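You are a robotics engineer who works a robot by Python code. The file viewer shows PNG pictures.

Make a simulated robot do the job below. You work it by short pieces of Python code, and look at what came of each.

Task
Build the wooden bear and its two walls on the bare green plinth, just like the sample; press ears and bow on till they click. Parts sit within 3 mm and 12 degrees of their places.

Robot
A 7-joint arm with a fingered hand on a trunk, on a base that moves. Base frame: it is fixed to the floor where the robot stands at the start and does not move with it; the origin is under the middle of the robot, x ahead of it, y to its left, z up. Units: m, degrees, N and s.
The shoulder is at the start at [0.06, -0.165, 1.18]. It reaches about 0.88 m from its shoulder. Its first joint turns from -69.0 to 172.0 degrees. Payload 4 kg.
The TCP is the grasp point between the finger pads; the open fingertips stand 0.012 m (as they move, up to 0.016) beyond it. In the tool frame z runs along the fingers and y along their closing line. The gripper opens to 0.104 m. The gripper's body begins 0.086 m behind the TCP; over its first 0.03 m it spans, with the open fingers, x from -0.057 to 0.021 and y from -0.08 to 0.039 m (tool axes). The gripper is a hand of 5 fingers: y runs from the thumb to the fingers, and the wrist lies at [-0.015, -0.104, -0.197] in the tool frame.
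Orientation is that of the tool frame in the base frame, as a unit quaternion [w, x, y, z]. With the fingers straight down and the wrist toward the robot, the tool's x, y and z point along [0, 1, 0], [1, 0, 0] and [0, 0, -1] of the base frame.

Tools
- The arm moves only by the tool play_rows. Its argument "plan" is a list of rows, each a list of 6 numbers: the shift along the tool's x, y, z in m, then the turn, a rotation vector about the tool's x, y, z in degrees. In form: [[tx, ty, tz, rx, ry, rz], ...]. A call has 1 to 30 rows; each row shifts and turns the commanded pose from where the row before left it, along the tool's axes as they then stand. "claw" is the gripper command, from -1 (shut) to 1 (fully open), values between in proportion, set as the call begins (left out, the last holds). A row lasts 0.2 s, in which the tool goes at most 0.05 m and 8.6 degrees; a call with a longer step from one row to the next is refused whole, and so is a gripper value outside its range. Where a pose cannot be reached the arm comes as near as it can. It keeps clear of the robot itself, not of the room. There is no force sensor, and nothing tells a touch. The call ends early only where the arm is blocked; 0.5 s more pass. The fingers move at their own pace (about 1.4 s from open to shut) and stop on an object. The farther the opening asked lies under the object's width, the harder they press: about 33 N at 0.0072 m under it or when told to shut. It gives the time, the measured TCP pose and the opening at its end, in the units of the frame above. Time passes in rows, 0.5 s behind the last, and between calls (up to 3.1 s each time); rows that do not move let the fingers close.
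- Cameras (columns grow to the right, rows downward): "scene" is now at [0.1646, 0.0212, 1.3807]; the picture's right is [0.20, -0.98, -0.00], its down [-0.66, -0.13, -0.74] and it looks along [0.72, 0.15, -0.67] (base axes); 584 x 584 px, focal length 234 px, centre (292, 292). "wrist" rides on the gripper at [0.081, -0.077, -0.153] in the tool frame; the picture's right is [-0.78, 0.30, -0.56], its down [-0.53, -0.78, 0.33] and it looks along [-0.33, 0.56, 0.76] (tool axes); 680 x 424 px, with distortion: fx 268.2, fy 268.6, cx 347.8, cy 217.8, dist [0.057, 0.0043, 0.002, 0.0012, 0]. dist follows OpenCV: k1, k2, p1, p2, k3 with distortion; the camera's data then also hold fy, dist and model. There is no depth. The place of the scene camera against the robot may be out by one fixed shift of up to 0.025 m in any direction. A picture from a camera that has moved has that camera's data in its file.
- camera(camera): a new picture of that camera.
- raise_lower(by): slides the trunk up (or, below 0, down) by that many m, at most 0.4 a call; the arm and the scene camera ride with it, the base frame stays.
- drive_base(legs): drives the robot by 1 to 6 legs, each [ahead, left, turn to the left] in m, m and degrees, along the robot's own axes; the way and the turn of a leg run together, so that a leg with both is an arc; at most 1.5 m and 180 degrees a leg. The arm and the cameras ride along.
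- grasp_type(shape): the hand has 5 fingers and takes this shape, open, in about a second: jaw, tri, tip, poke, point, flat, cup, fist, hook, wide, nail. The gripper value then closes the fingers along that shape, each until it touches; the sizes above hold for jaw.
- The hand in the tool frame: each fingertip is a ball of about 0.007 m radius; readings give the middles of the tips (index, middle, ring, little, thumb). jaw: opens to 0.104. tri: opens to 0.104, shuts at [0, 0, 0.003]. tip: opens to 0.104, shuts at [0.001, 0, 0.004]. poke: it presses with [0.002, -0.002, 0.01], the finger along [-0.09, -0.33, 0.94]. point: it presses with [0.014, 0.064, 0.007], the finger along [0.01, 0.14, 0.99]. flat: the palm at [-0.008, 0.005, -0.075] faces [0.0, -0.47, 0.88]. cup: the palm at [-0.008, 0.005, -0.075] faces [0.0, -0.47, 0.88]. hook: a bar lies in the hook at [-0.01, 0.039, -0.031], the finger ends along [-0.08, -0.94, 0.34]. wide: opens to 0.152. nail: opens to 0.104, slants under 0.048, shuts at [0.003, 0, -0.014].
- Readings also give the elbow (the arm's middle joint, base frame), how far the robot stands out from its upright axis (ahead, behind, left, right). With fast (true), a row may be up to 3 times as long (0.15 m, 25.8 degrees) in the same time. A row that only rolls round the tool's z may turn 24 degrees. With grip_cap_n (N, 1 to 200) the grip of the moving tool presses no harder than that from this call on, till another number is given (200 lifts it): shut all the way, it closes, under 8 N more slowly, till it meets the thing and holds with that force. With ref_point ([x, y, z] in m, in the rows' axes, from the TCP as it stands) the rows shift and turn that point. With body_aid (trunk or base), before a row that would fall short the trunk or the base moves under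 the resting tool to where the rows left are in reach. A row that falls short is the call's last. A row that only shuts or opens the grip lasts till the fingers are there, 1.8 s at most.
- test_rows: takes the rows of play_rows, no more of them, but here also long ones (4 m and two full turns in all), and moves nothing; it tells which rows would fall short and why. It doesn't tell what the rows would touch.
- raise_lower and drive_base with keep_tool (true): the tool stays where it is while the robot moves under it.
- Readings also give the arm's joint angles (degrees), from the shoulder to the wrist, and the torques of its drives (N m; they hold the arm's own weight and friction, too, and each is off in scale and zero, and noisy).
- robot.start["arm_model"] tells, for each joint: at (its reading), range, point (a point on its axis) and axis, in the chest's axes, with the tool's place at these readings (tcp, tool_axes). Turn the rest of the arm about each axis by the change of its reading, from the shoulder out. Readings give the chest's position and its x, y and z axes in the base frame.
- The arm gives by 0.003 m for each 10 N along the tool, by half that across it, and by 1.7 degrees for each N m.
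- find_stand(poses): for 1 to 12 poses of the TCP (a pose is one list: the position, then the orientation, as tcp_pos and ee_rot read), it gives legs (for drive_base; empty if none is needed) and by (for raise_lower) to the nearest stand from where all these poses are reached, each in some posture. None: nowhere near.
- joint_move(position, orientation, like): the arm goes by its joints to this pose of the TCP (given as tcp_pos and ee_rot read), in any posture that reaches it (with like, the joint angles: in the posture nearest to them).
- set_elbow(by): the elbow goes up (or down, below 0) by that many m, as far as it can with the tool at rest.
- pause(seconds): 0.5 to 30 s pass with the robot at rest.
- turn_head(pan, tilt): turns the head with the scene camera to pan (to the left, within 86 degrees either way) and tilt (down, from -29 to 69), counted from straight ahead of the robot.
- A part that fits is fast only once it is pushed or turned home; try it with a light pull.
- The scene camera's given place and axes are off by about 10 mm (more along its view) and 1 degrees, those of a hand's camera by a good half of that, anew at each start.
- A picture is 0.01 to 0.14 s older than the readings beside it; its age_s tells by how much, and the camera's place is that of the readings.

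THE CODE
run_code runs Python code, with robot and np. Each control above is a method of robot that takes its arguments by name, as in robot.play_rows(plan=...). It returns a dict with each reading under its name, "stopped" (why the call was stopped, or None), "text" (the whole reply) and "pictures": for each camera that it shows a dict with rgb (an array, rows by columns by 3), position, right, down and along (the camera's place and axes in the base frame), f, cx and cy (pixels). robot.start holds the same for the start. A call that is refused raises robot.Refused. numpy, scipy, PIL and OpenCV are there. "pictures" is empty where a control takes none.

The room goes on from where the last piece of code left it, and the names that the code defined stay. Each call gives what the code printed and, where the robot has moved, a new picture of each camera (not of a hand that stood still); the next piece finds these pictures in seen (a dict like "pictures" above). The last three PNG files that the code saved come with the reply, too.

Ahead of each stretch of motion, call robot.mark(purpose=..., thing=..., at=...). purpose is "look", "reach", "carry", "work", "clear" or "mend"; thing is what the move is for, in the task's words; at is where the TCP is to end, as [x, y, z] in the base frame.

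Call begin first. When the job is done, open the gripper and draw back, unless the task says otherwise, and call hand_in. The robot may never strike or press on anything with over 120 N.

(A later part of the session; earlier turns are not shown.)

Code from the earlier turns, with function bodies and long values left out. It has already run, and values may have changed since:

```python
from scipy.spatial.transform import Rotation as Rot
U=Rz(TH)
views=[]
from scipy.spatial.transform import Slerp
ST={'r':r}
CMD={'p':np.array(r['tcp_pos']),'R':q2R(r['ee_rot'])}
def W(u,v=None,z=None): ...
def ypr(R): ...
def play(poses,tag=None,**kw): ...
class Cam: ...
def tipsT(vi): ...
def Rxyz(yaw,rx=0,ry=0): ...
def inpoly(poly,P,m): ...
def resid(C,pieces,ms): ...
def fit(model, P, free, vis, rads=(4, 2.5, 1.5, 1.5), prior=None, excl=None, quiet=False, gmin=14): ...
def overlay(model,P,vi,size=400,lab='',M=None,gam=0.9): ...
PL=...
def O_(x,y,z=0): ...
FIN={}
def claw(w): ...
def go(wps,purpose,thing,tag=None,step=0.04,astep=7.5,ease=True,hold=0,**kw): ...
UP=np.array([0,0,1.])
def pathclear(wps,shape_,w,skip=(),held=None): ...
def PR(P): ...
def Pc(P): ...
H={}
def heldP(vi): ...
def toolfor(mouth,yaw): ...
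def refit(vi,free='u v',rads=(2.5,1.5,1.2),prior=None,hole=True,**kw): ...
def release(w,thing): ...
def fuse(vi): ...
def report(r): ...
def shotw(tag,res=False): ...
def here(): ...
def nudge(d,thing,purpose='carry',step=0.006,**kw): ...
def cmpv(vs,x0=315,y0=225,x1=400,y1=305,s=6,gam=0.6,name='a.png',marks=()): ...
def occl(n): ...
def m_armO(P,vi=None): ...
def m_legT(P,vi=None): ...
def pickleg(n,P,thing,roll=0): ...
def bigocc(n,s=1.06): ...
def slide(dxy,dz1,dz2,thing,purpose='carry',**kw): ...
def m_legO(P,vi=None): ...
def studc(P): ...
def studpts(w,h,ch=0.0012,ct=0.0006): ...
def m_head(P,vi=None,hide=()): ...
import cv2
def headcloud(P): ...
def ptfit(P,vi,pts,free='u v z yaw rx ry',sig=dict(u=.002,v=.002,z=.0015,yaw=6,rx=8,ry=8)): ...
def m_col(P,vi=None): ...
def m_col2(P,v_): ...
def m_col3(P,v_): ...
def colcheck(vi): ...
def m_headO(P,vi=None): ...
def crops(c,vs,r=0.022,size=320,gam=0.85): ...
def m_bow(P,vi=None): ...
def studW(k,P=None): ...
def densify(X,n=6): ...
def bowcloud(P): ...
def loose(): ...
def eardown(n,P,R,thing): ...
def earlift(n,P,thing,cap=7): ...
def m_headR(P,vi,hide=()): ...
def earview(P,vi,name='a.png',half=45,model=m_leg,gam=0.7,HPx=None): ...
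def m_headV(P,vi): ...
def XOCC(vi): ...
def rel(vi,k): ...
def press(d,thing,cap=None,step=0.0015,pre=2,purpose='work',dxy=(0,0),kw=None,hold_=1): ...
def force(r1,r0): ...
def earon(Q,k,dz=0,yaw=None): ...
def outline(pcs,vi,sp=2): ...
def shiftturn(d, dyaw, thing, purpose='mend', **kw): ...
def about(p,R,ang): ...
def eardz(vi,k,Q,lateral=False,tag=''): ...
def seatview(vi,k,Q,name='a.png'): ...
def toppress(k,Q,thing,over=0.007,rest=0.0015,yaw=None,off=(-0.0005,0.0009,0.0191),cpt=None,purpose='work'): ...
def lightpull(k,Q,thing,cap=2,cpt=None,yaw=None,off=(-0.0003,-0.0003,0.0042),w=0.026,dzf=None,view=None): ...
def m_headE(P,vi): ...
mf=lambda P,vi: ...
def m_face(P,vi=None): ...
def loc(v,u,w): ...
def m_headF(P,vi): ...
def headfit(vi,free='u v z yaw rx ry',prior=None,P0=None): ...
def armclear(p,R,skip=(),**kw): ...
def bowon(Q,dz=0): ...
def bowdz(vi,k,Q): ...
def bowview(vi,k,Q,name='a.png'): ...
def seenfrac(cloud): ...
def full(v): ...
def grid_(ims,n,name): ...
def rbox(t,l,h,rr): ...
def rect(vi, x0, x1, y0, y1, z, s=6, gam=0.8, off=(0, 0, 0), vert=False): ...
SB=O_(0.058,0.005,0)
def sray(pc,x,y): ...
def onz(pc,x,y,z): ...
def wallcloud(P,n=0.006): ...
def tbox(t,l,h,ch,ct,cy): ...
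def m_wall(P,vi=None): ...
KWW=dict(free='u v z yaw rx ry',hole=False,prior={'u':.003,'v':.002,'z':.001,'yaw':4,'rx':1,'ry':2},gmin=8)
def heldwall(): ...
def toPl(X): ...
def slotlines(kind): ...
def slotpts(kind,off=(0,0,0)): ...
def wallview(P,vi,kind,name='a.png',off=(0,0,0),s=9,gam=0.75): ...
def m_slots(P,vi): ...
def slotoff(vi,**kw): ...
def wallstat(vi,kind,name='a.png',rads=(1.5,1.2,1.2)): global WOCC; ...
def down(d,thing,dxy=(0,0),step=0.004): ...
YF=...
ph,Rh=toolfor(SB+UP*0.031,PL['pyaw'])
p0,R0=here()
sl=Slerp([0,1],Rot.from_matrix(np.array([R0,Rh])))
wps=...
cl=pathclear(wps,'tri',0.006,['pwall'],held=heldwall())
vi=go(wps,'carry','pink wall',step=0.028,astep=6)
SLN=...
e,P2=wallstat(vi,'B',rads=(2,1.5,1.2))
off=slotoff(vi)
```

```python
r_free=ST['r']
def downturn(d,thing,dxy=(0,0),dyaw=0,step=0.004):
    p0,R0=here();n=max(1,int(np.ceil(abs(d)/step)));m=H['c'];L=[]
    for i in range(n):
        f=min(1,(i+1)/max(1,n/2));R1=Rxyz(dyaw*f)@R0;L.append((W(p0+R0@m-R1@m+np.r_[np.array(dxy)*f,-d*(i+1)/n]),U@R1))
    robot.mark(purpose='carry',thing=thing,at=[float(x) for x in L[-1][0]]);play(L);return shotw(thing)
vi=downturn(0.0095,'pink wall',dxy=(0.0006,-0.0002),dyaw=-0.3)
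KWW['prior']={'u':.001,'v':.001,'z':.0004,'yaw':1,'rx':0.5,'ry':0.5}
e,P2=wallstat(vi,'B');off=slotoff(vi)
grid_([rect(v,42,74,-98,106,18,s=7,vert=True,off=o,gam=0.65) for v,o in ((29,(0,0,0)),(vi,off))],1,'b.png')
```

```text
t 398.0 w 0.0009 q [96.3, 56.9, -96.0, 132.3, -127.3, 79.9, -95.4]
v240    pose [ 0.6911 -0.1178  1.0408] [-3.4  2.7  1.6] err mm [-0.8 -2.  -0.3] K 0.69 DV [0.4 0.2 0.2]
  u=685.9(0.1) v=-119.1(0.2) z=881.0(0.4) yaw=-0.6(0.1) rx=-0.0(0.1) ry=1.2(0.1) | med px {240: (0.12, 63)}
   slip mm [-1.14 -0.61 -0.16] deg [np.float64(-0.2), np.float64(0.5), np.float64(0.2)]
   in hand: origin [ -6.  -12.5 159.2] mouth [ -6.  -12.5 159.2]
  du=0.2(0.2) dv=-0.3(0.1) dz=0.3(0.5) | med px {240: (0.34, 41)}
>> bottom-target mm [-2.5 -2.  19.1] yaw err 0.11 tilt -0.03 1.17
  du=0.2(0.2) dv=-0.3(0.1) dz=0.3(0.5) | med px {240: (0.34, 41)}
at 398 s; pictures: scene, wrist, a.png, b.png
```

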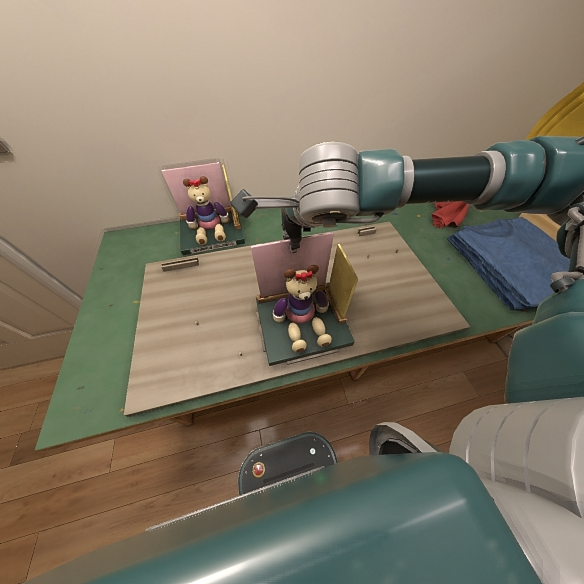

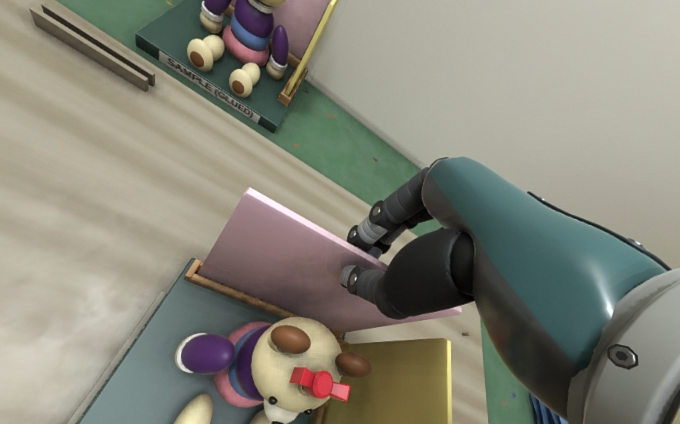

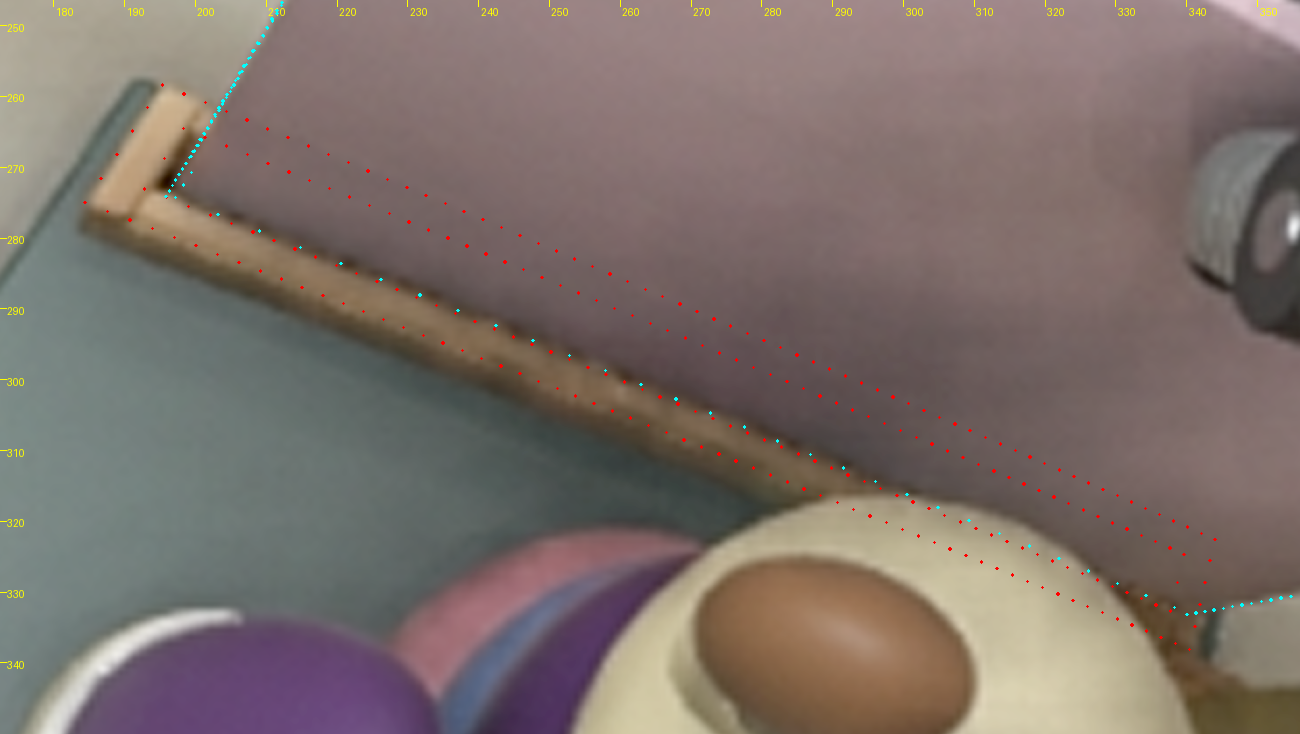

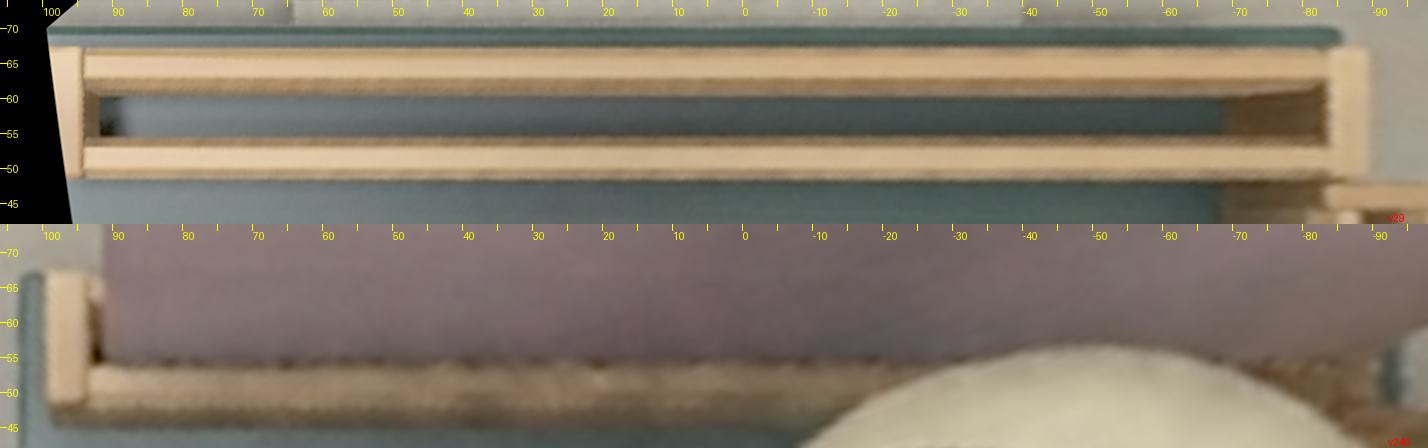

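```python
H['P']['ymid']=0.085;H['P']['zmin']=0.004
vi=downturn(0.0012,'pink wall',dxy=(0.0017,0.0011),step=0.004)
e,P2=wallstat(vi,'B');off=slotoff(vi)
grid_([rect(v,42,74,-98,106,18,s=7,vert=True,off=o,gam=0.65) for v,o in ((29,(0,0,0)),(vi,off))],1,'b.png');print(force(ST['r'],r_free))
```

```text
t 398.6 w 0.0009 q [96.2, 56.6, -96.0, 132.0, -127.5, 79.7, -95.4]
v241    pose [ 0.693  -0.1154  1.0387] [-3.5  2.6  1.7] err mm [-0.   0.8 -1. ] K 0.43 DV [-0.3 -0.2 -0.2]
  u=688.7(0.3) v=-116.2(0.2) z=878.9(0.4) yaw=-0.8(0.1) rx=0.1(0.1) ry=0.8(0.1) | med px {241: (0.06, 44)}
   slip mm [ 1.    0.11 -0.08] deg [np.float64(0.0), np.float64(-0.4), np.float64(-0.2)]
   in hand: origin [ -5.8 -11.5 159.3] mouth [ -5.8 -11.5 159.3]
  du=0.3(0.2) dv=-0.0(0.1) dz=-0.5(0.7) | med px {241: (0.1, 42)}
>> bottom-target mm [ 0.2  0.6 17.7] yaw err -0.18 tilt 0.07 0.85
  du=0.3(0.2) dv=-0.0(0.1) dz=-0.5(0.7) | med px {241: (0.1, 42)}
[ 0.1 -0.2 -0. ]
at 399 s; pictures: scene, wrist, a.png, b.png
```

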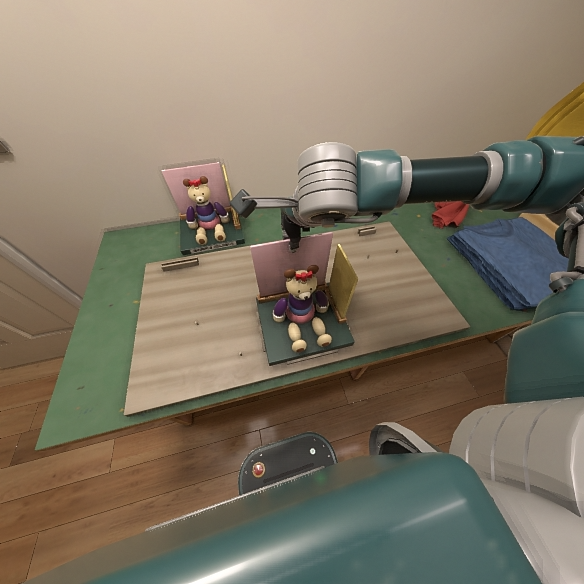

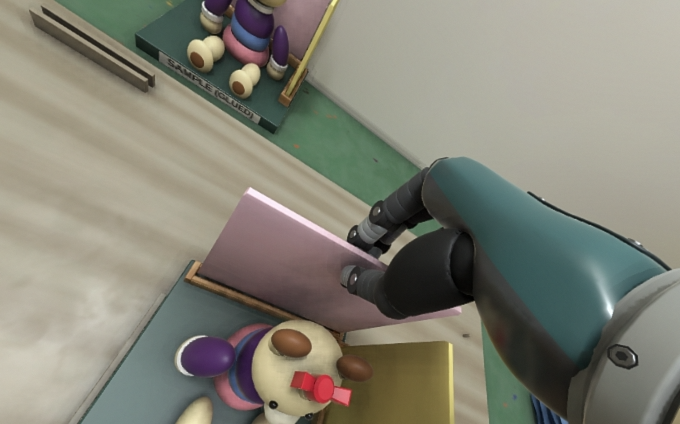

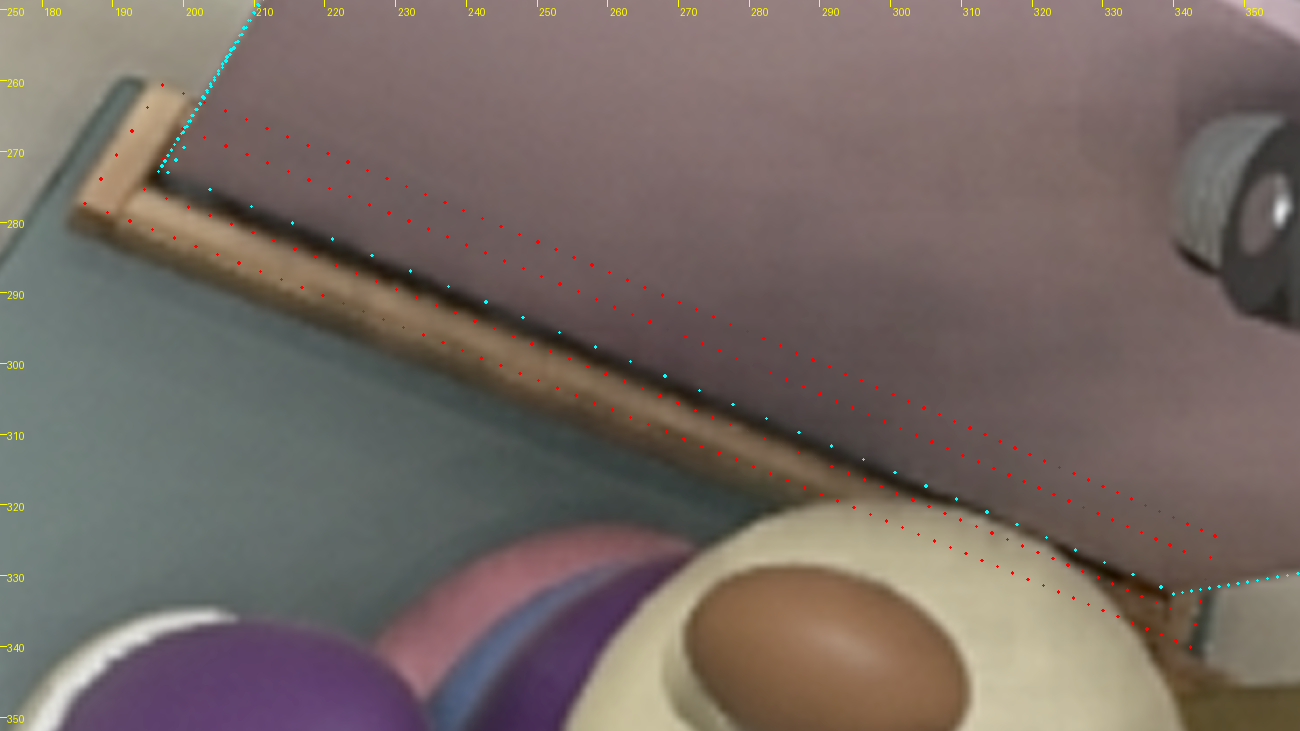

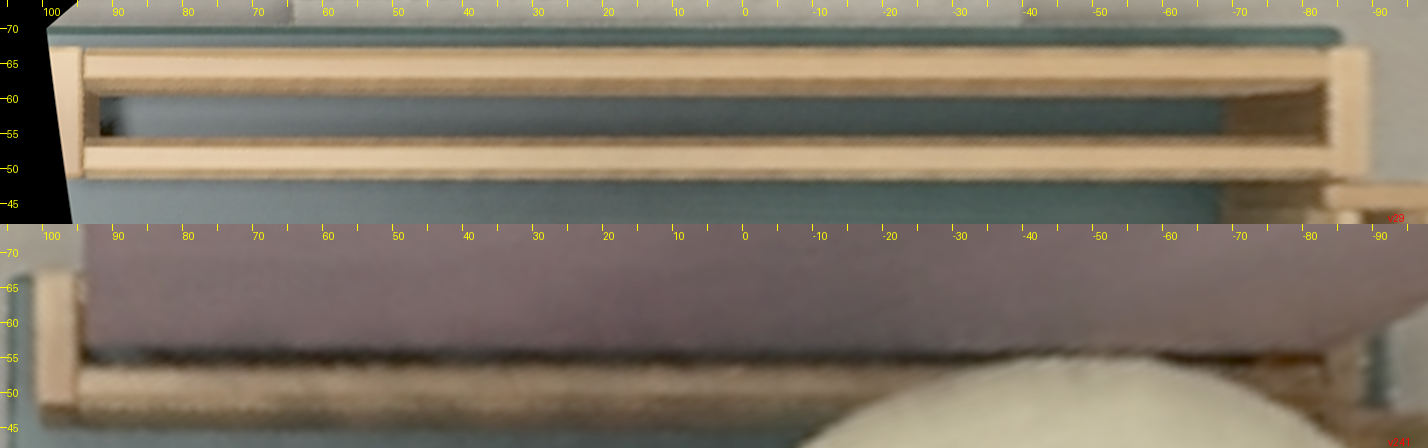

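```python
H['P']['ymid']=0.1;H['P']['zmin']=0.022
p0,R0=here();m=H['c'];L=[]
Rfix=Rxyz(0,0,-0.6)@R0
for i in range(3):
    R1=Slerp([0,1],Rot.from_matrix(np.array([R0,Rfix])))((i+1)/3).as_matrix();L.append((W(p0+R0@m-R1@m-UP*0.003*(i+1)),U@R1))
robot.mark(purpose='carry',thing='pink wall',at=[float(x) for x in L[-1][0]]);play(L);vi=shotw('pink wall');print(force(ST['r'],r_free))
KWW['prior']={'u':.001,'v':.0007,'z':.0008,'yaw':0.5,'rx':0.4,'ry':0.5}
e,P2=wallstat(vi,'B')
```

```text
t 399.4 w 0.0009 q [94.8, 56.5, -96.8, 132.5, -129.9, 79.5, -94.3]
v242    pose [ 0.6923 -0.1159  1.0292] [-3.4  3.1  1.5] err mm [ 0.9 -0.1 -1. ] K 0.33 DV [0.3 0.2 0.2]
[ 0.7 -0.3 -1.1]
  u=688.8(0.4) v=-117.4(0.2) z=869.7(0.6) yaw=-0.6(0.1) rx=-0.1(0.1) ry=0.5(0.2) | med px {242: (0.07, 42)}
   slip mm [-0.54  0.06  0.32] deg [np.float64(0.1), np.float64(0.1), np.float64(0.1)]
   in hand: origin [ -5.8 -12.  159. ] mouth [ -5.8 -12.  159. ]
  du=0.5(0.2) dv=-0.2(0.1) dz=1.4(0.6) | med px {242: (0.3, 35)}
>> bottom-target mm [ 0.1 -0.3  6.7] yaw err 0.04 tilt -0.11 0.49
at 399 s; pictures: scene, wrist, a.png
```

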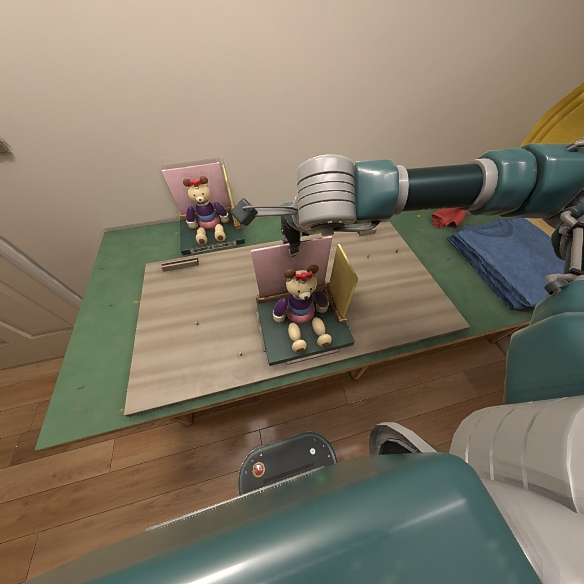

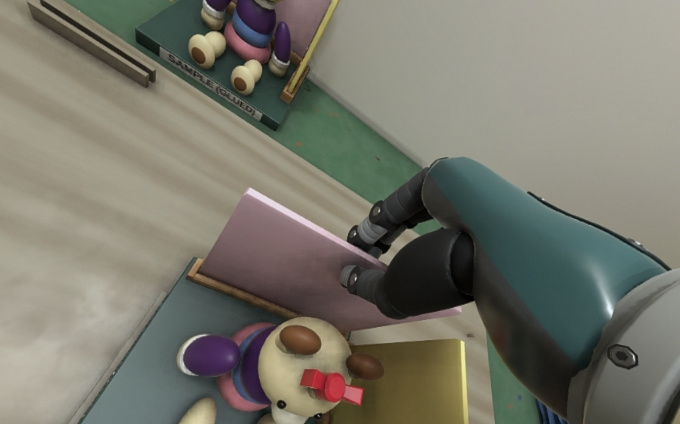

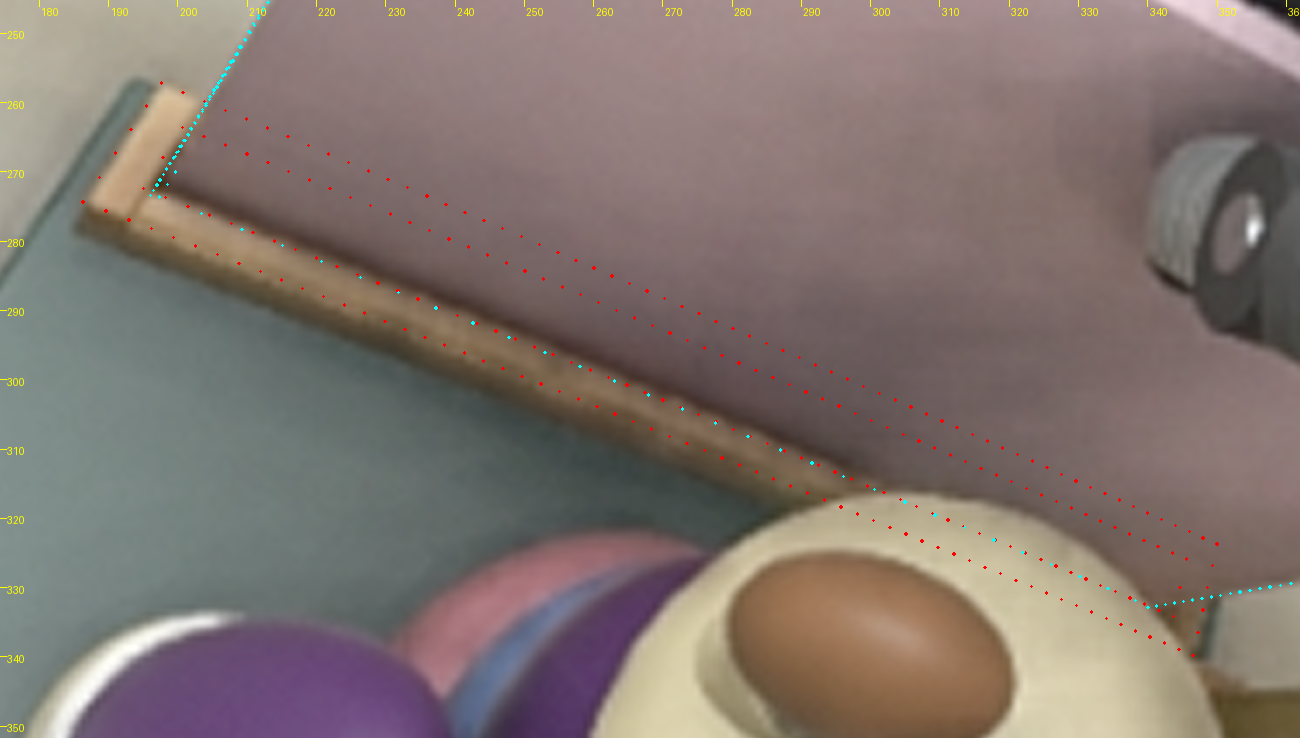

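```python
vi=down(0.0103,'pink wall',dxy=(-0.0007,0.0002),step=0.003);print(force(ST['r'],r_free));e,P2=wallstat(vi,'B')
```

```text
t 400.7 w 0.0009 q [93.7, 56.5, -97.4, 132.7, -131.6, 79.0, -93.6]
v243    pose [ 0.6903 -0.1146  1.0207] [-3.5  3.2  1.7] err mm [-0.7  1.   1.1] K 0.28 DV [-0.3 -0.2 -0.2]
[1.7 0.2 0.1]
  u=687.4(0.5) v=-114.8(0.4) z=861.1(0.6) yaw=-0.6(0.1) rx=0.4(0.2) ry=0.3(0.2) | med px {243: (0.08, 42)}
   slip mm [ 0.33  0.59 -0.1 ] deg [np.float64(0.2), np.float64(-0.1), np.float64(0.1)]
   in hand: origin [ -5.2 -11.7 159.1] mouth [ -5.2 -11.7 159.1]
  du=0.1(0.2) dv=-0.0(0.1) dz=-0.0(0.4) | med px {243: (0.09, 27)}
>> bottom-target mm [-0.9  2.  -0.5] yaw err 0.02 tilt 0.38 0.33
at 401 s; pictures: scene, wrist, a.png
```

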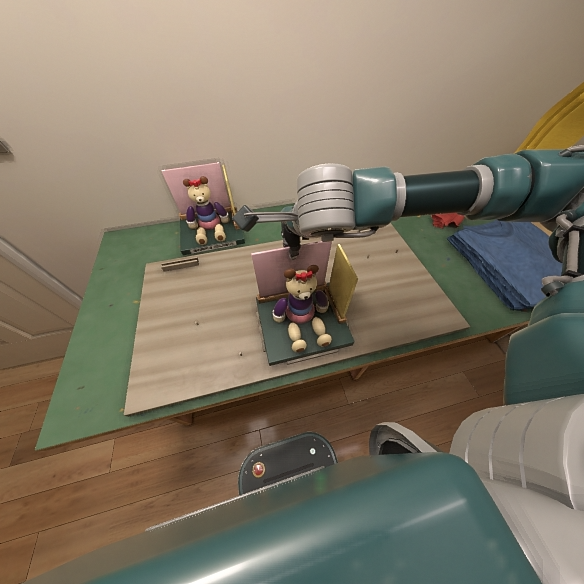

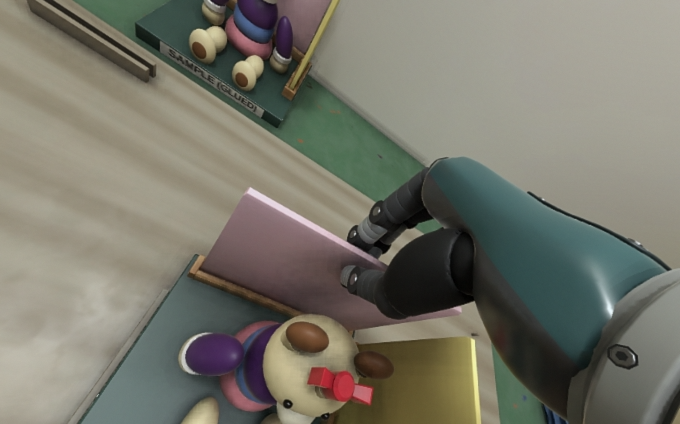

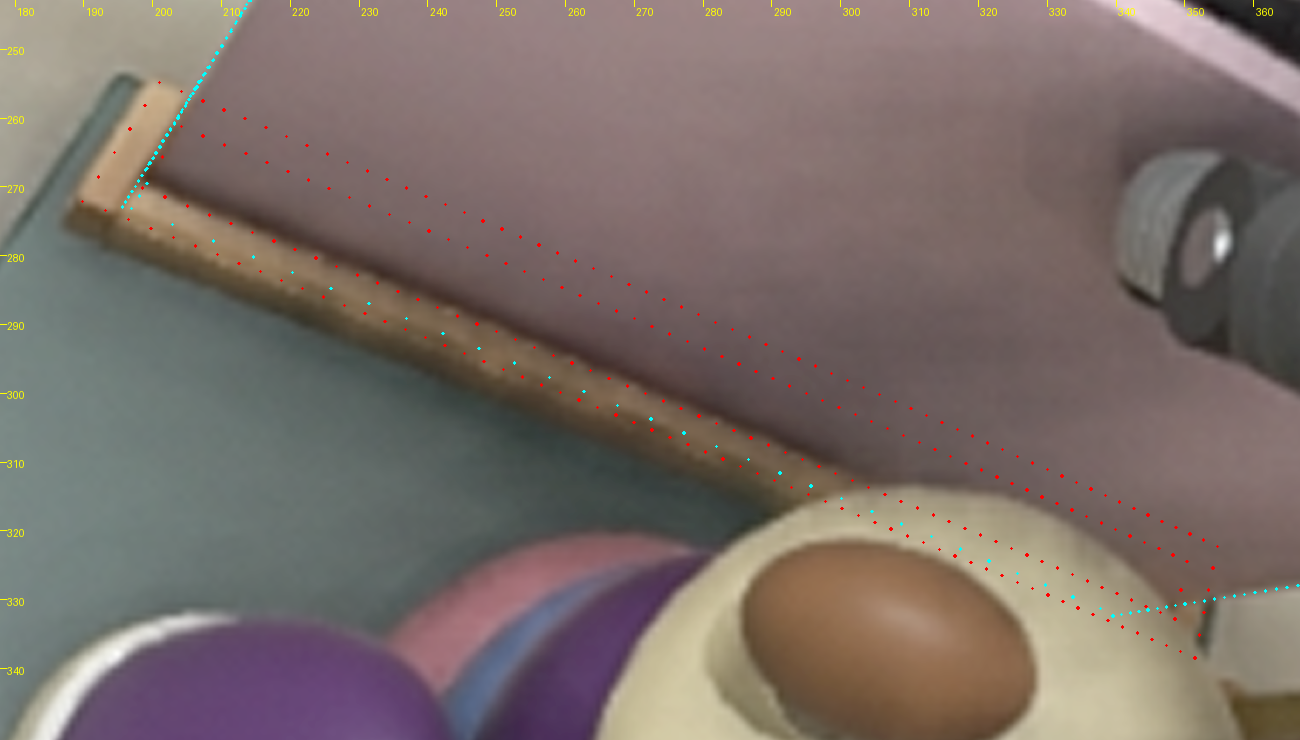

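```python
Pw=dict(P2);vi=release(0.034,'pink wall')
PF=fit(m_wall,Pw,'u v z yaw rx ry',[vi],rads=(3,2,1.5,1.2),gmin=8,prior={'u':.0005,'v':.0007,'z':.001,'yaw':0.3,'rx':0.3,'ry':1})
WOCC=[PF,YF];off=slotoff(vi);print((toPl(Pc(PF)-off)*1000).round(1),(toPl(Pc(PF)+PR(PF)@[0,0,0.175]-off)*1000).round(1))
print((((tipsT(vi)[[0,1,4]]-Pc(PF))@PR(PF))*1000).round(1))
FIN['pwall']=wallcloud(PF);overlay(m_wall,PF,vi,900).save('a.png')
```

```text
t 402.5 w 0.035 q [93.6, 56.5, -97.4, 132.6, -131.6, 79.0, -93.6]
v244    pose [ 0.6907 -0.1145  1.0202] [-3.5  3.1  1.7] err mm [-0.   0.8  0.3] K 0 DV [-0.3 -0.2 -0.2]
  u=687.5(0.4) v=-114.7(0.2) z=860.7(0.9) yaw=-0.5(0.1) rx=0.4(0.1) ry=-1.1(0.3) | med px {244: (0.07, 40)}
  du=0.2(0.2) dv=-0.0(0.1) dz=-0.0(0.4) | med px {244: (0.1, 27)}
[57.   7.2 -0.9] [ 53.7   5.9 174.1]
[[ 30.8   8.6 156.8]
 [ 29.9  -8.2 155.3]
 [-18.1   2.4 156.1]]
at 402 s; pictures: scene, wrist, a.png
```

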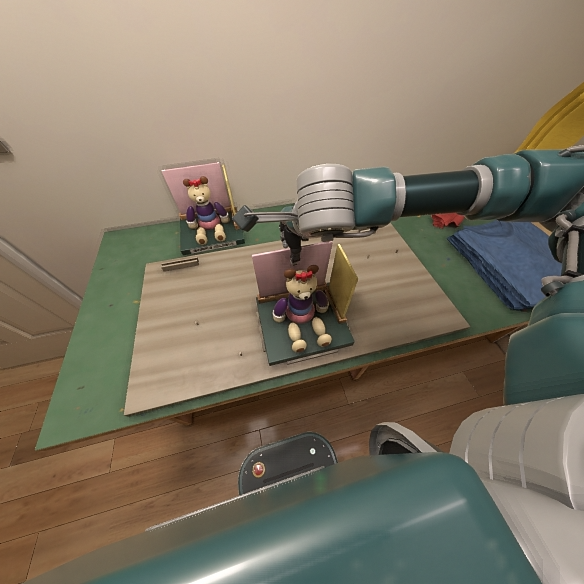

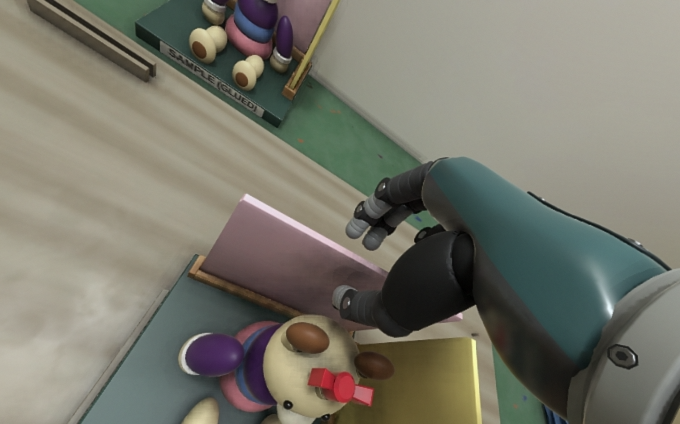

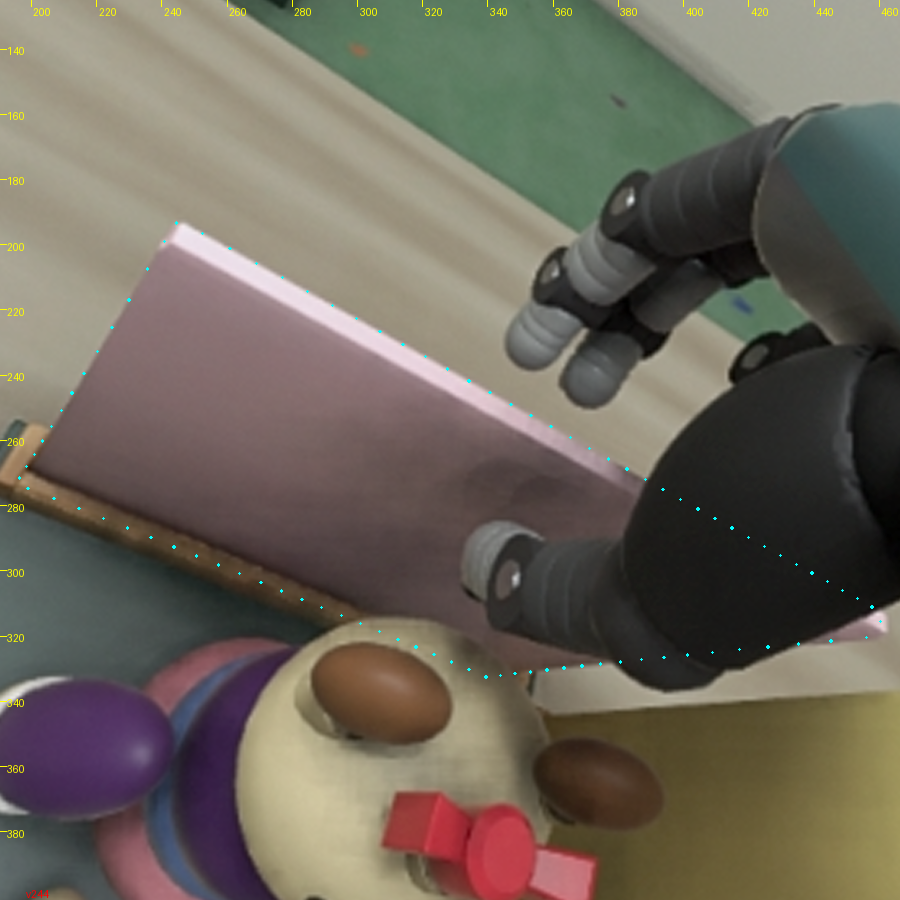

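```python
for i in range(2):
    vi=shotw('pink wall at rest')
    PF=fit(m_wall,PF,'u v z yaw rx ry',[vi],rads=(5,3,2,1.5,1.2),gmin=8,prior={'u':.0005,'v':.0007,'z':.001,'yaw':0.3,'rx':0.3,'ry':1.5})
    print(views[vi]['r']['t'],(toPl(Pc(PF)-off)*1000).round(1),(toPl(Pc(PF)+PR(PF)@[0,0,0.175]-off)*1000).round(1))
overlay(m_wall,PF,vi,900).save('a.png')
```

```text
v245    pose [ 0.6907 -0.1145  1.0202] [-3.5  3.1  1.7] err mm [-0.   0.8  0.3] K 0 DV [-0.3 -0.2 -0.2]
  u=687.5(0.3) v=-114.6(0.2) z=860.6(0.9) yaw=-0.5(0.1) rx=0.4(0.1) ry=-1.1(0.2) | med px {245: (0.06, 40)}
402.5 [57.1  7.2 -1. ] [ 53.7   5.9 174. ]
v246    pose [ 0.6908 -0.1145  1.0202] [-3.5  3.1  1.7] err mm [-0.   0.8  0.3] K 0 DV [-0.3 -0.2 -0.2]
  u=687.6(0.3) v=-114.6(0.2) z=860.7(0.9) yaw=-0.5(0.1) rx=0.4(0.1) ry=-1.1(0.2) | med px {246: (0.06, 40)}
402.5 [57.2  7.3 -1. ] [ 53.7   5.9 174. ]
at 402 s; pictures: a.png
```

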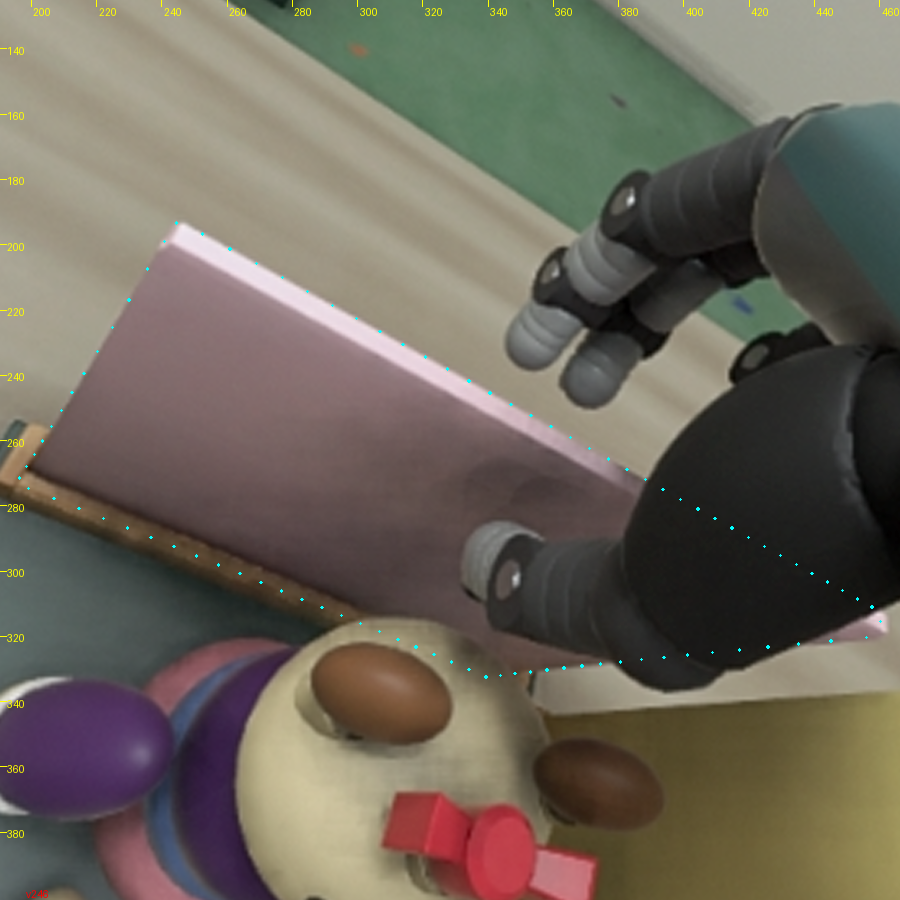

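```python
r=robot.pause(seconds=1.0);ST['r']=r
vi=shotw('pink wall at rest')
PF=fit(m_wall,PF,'u v z yaw rx ry',[vi],rads=(6,4,2,1.5,1.2),gmin=8,prior={'u':.0005,'v':.0007,'z':.001,'yaw':0.3,'rx':0.3,'ry':1.5})
WOCC=[PF,YF];off=slotoff(vi)
print(views[vi]['r']['t'],(toPl(Pc(PF)-off)*1000).round(1),(toPl(Pc(PF)+PR(PF)@[0,0,0.175]-off)*1000).round(1))
overlay(m_wall,PF,vi,900).save('a.png')
```

```text
v247    pose [ 0.6908 -0.1146  1.0202] [-3.5  3.1  1.7] err mm [-0.   0.8  0.3] K 0 DV [-0.3 -0.2 -0.2]
  u=687.6(0.3) v=-114.6(0.2) z=860.8(0.9) yaw=-0.5(0.1) rx=0.4(0.1) ry=-1.2(0.2) | med px {247: (0.07, 40)}
  du=0.2(0.2) dv=-0.0(0.1) dz=-0.0(0.4) | med px {247: (0.09, 27)}
403.5 [57.2  7.2 -0.9] [ 53.6   5.9 174.1]
at 403 s; pictures: scene, wrist, a.png
```

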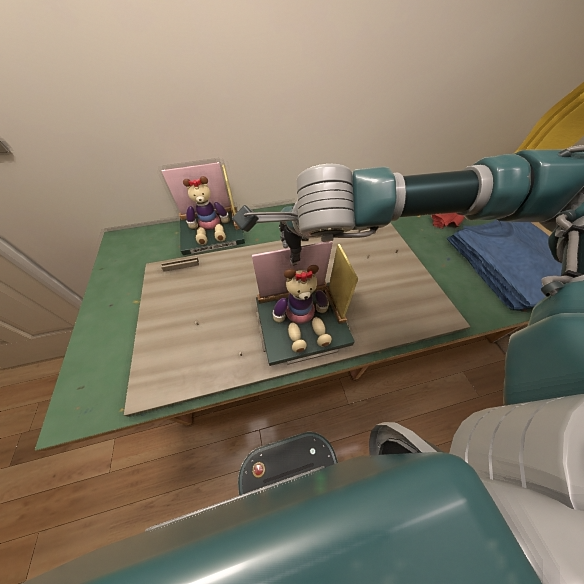

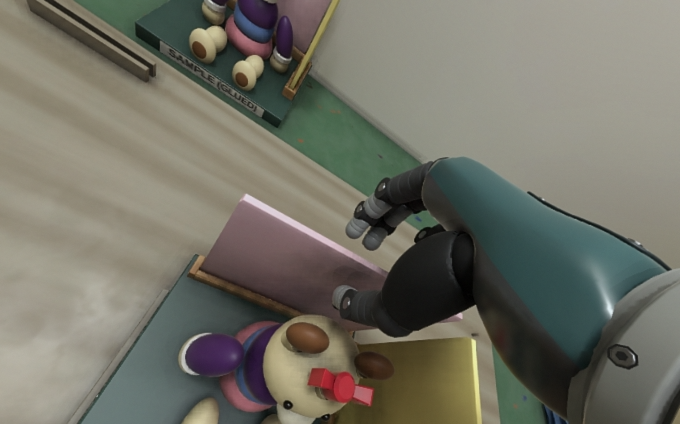

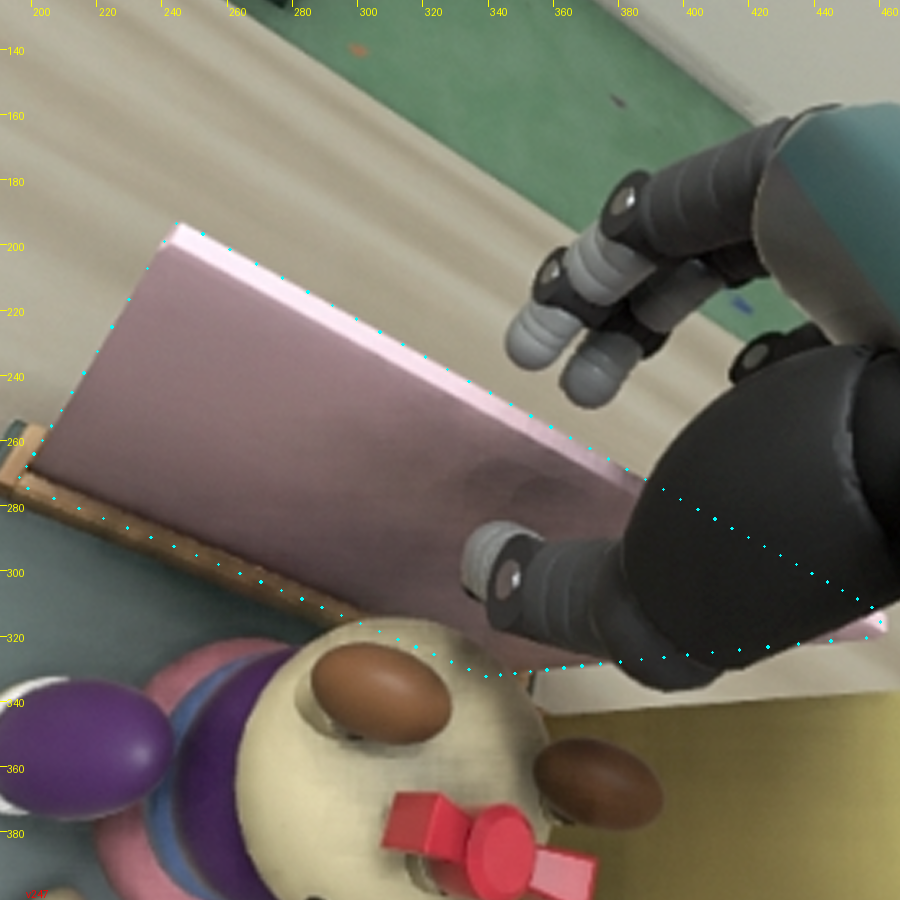

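```python
robot.mark(purpose='mend',thing='pink wall',at=[float(x) for x in CMD['p']])
r=robot.play_rows(plan=[[0.]*6],claw=claw(0.0055),grip_cap_n=1.5);ST['r']=r;report(r)
def pinkstat(tag):
    global PF,WOCC,vi
    vi=shotw(tag)
    PF=fit(m_wall,PF,'u v z yaw rx ry',[vi],rads=(7,4,2,1.5,1.2),gmin=8,prior={'u':.0005,'v':.0007,'z':.001,'yaw':0.3,'rx':0.3,'ry':1.5})
    WOCC=[PF,YF];off=slotoff(vi)
    print(views[vi]['r']['t'],'bottom',(toPl(Pc(PF)-off)*1000).round(1),'top',(toPl(Pc(PF)+PR(PF)@[0,0,0.175]-off)*1000).round(1))
    print((((tipsT(vi)[[0,1,4]]-Pc(PF))@PR(PF))*1000).round(1))
    overlay(m_wall,PF,vi,900).save('a.png')
pinkstat('pink wall caged')
```

```text
t 405.4 w 0.0063 q [93.6, 56.5, -97.4, 132.6, -131.6, 79.0, -93.6]
v248    pose [ 0.6908 -0.1145  1.0203] [-3.5  3.1  1.7] err mm [-0.   0.8  0.4] K 0 DV [-0.3 -0.2 -0.1]
  u=687.7(0.4) v=-114.6(0.2) z=856.5(1.1) yaw=-0.3(0.1) rx=0.5(0.1) ry=0.9(0.3) | med px {248: (0.07, 41)}
  du=0.2(0.3) dv=-0.0(0.1) dz=-0.3(0.5) | med px {248: (0.1, 27)}
405.4 bottom [57.3  7.3 -4.9] top [ 60.    5.9 170.1]
[[ 11.5  10.2 160.1]
 [ 10.5  -7.4 159.7]
 [ -8.9   1.9 160.4]]
at 405 s; pictures: scene, wrist, a.png
```

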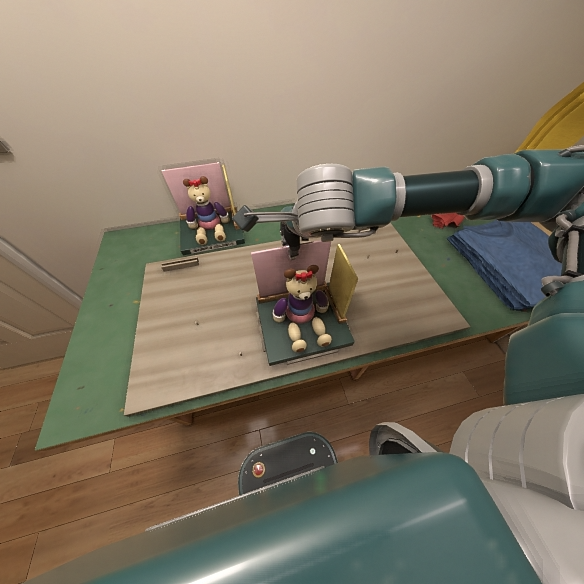

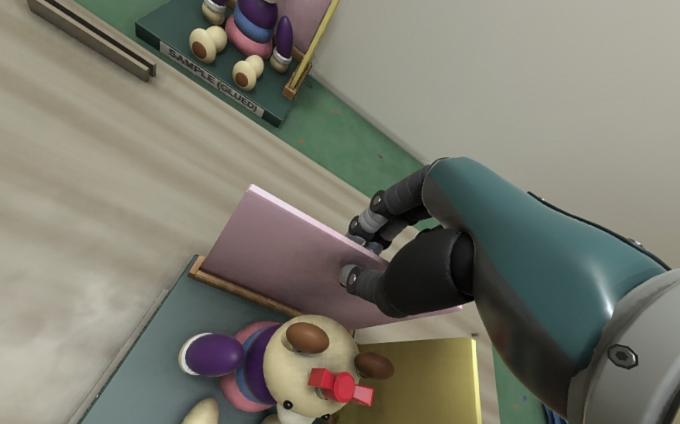

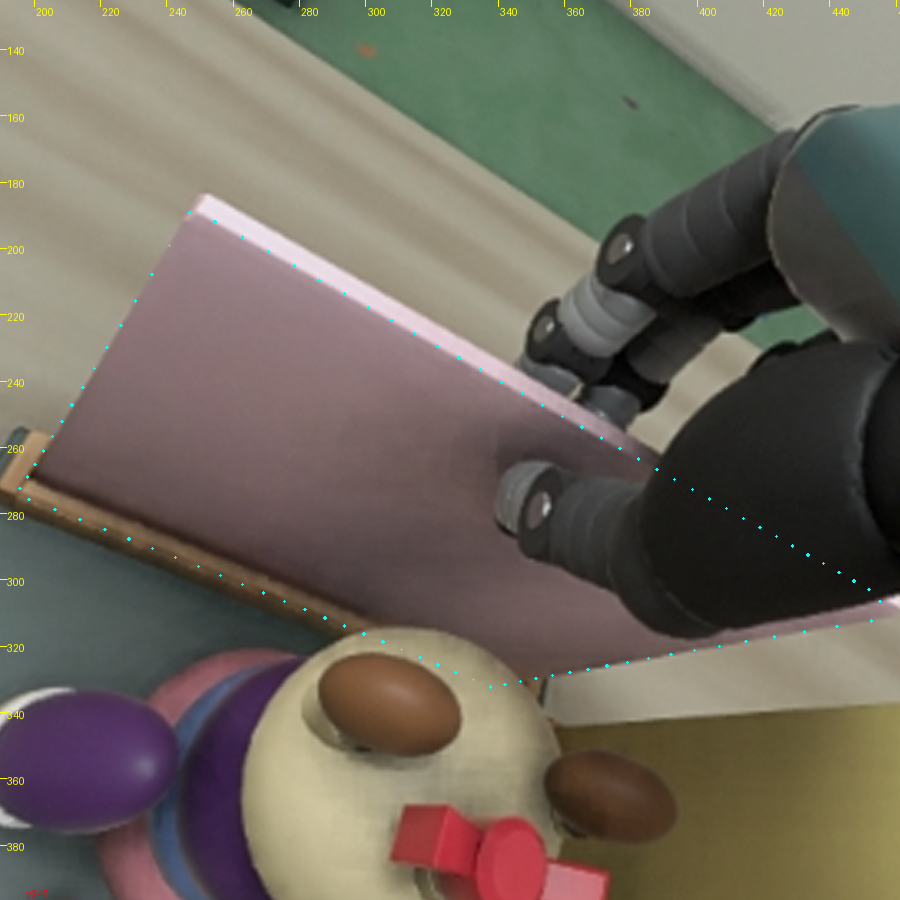

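```python
PF0=dict(PF,u=0.6876,v=-0.1146,z=0.8608,yaw=-0.5,rx=0.4)
def leanfit(vi):
    best=None
    for ry in (-1.4,-0.7,0,0.7,1.4):
        Q_=fit(m_wall,dict(PF0,ry=ry),'ry',[vi],rads=(2,1.5,1.2),gmin=8,quiet=True,prior={'ry':2});rr_=resid(Cam(vi),m_wall(Q_),fit.M[vi]);sc=(np.abs(rr_)<0.3).sum()
        if best is None or sc>best[0]: best=(sc,Q_)
    Q_=best[1];print('inliers',best[0],'ry',round(Q_['ry'],2),'top',(toPl(Pc(Q_)+PR(Q_)@[0,0,0.175])*1000).round(1));print((((tipsT(vi)[[0,1,4]]-Pc(Q_))@PR(Q_))*1000).round(1));return Q_
for v in (243,247,248): PF=leanfit(v)
overlay(m_wall,PF,248,900).save('a.png')
```

```text
inliers 30 ry -1.04 top [ 54.2   6.  174.1]
[[ 10.9   9.2 155.2]
 [ 11.7  -7.9 157.2]
 [ -4.5   0.6 156.1]]
inliers 33 ry -1.16 top [ 53.8   6.  174.1]
[[ 30.8   8.4 156.7]
 [ 29.9  -8.4 155.2]
 [-18.1   2.2 156. ]]
inliers 35 ry 1.37 top [ 61.6   6.1 174.1]
[[ 10.3  10.  155.9]
 [  9.4  -7.5 155.4]
 [-10.    1.7 156.1]]
at 405 s; pictures: a.png
```

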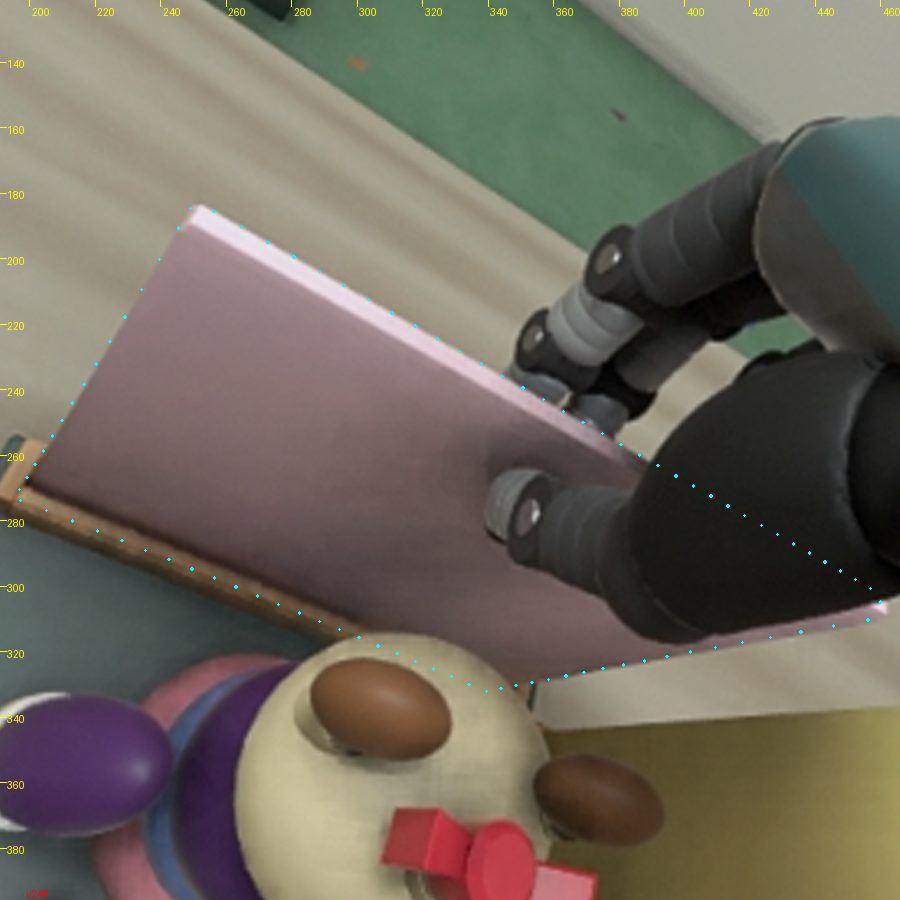

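```python
YF2=dict(YF,v=O_(-0.006,-0.093)[1],ymid=0.1,zmin=0.03)
def ykeep(vi):
    C=Cam(vi);hs=[cv2.convexHull(C(FIN[k][:,:3][::5]).astype(np.float32))[:,0].astype(float) for k in ('head','earR','bow')]+[cv2.convexHull(C(m_wall(PF)[0][1]).astype(np.float32))[:,0].astype(float)]
    return lambda v,p:np.any([inpoly(h,p,3) for h in hs],axis=0)
for v in (239,243,248):
    for rx0 in (-1.2,0,1.2):
        Q_=fit(m_wall,dict(YF2,rx=rx0),'rx',[v],rads=(3,2,1.5),gmin=8,excl=ykeep(v),prior={'rx':2})
overlay(m_wall,dict(YF2,rx=0),248,900).save('a.png')
```

```text
rx=-1.6(0.0) | med px {239: (0.2, 27)}
  rx=-0.3(0.0) | med px {239: (0.16, 29)}
  rx=-0.3(0.0) | med px {239: (0.16, 29)}
  rx=-1.4(0.0) | med px {243: (0.11, 23)}
  rx=-0.0(0.0) | med px {243: (0.15, 27)}
  rx=-0.0(0.0) | med px {243: (0.15, 27)}
  rx=-1.4(0.0) | med px {248: (0.13, 26)}
  rx=0.0(0.0) | med px {248: (0.12, 28)}
  rx=0.0(0.0) | med px {248: (0.12, 28)}
at 405 s; pictures: a.png
```

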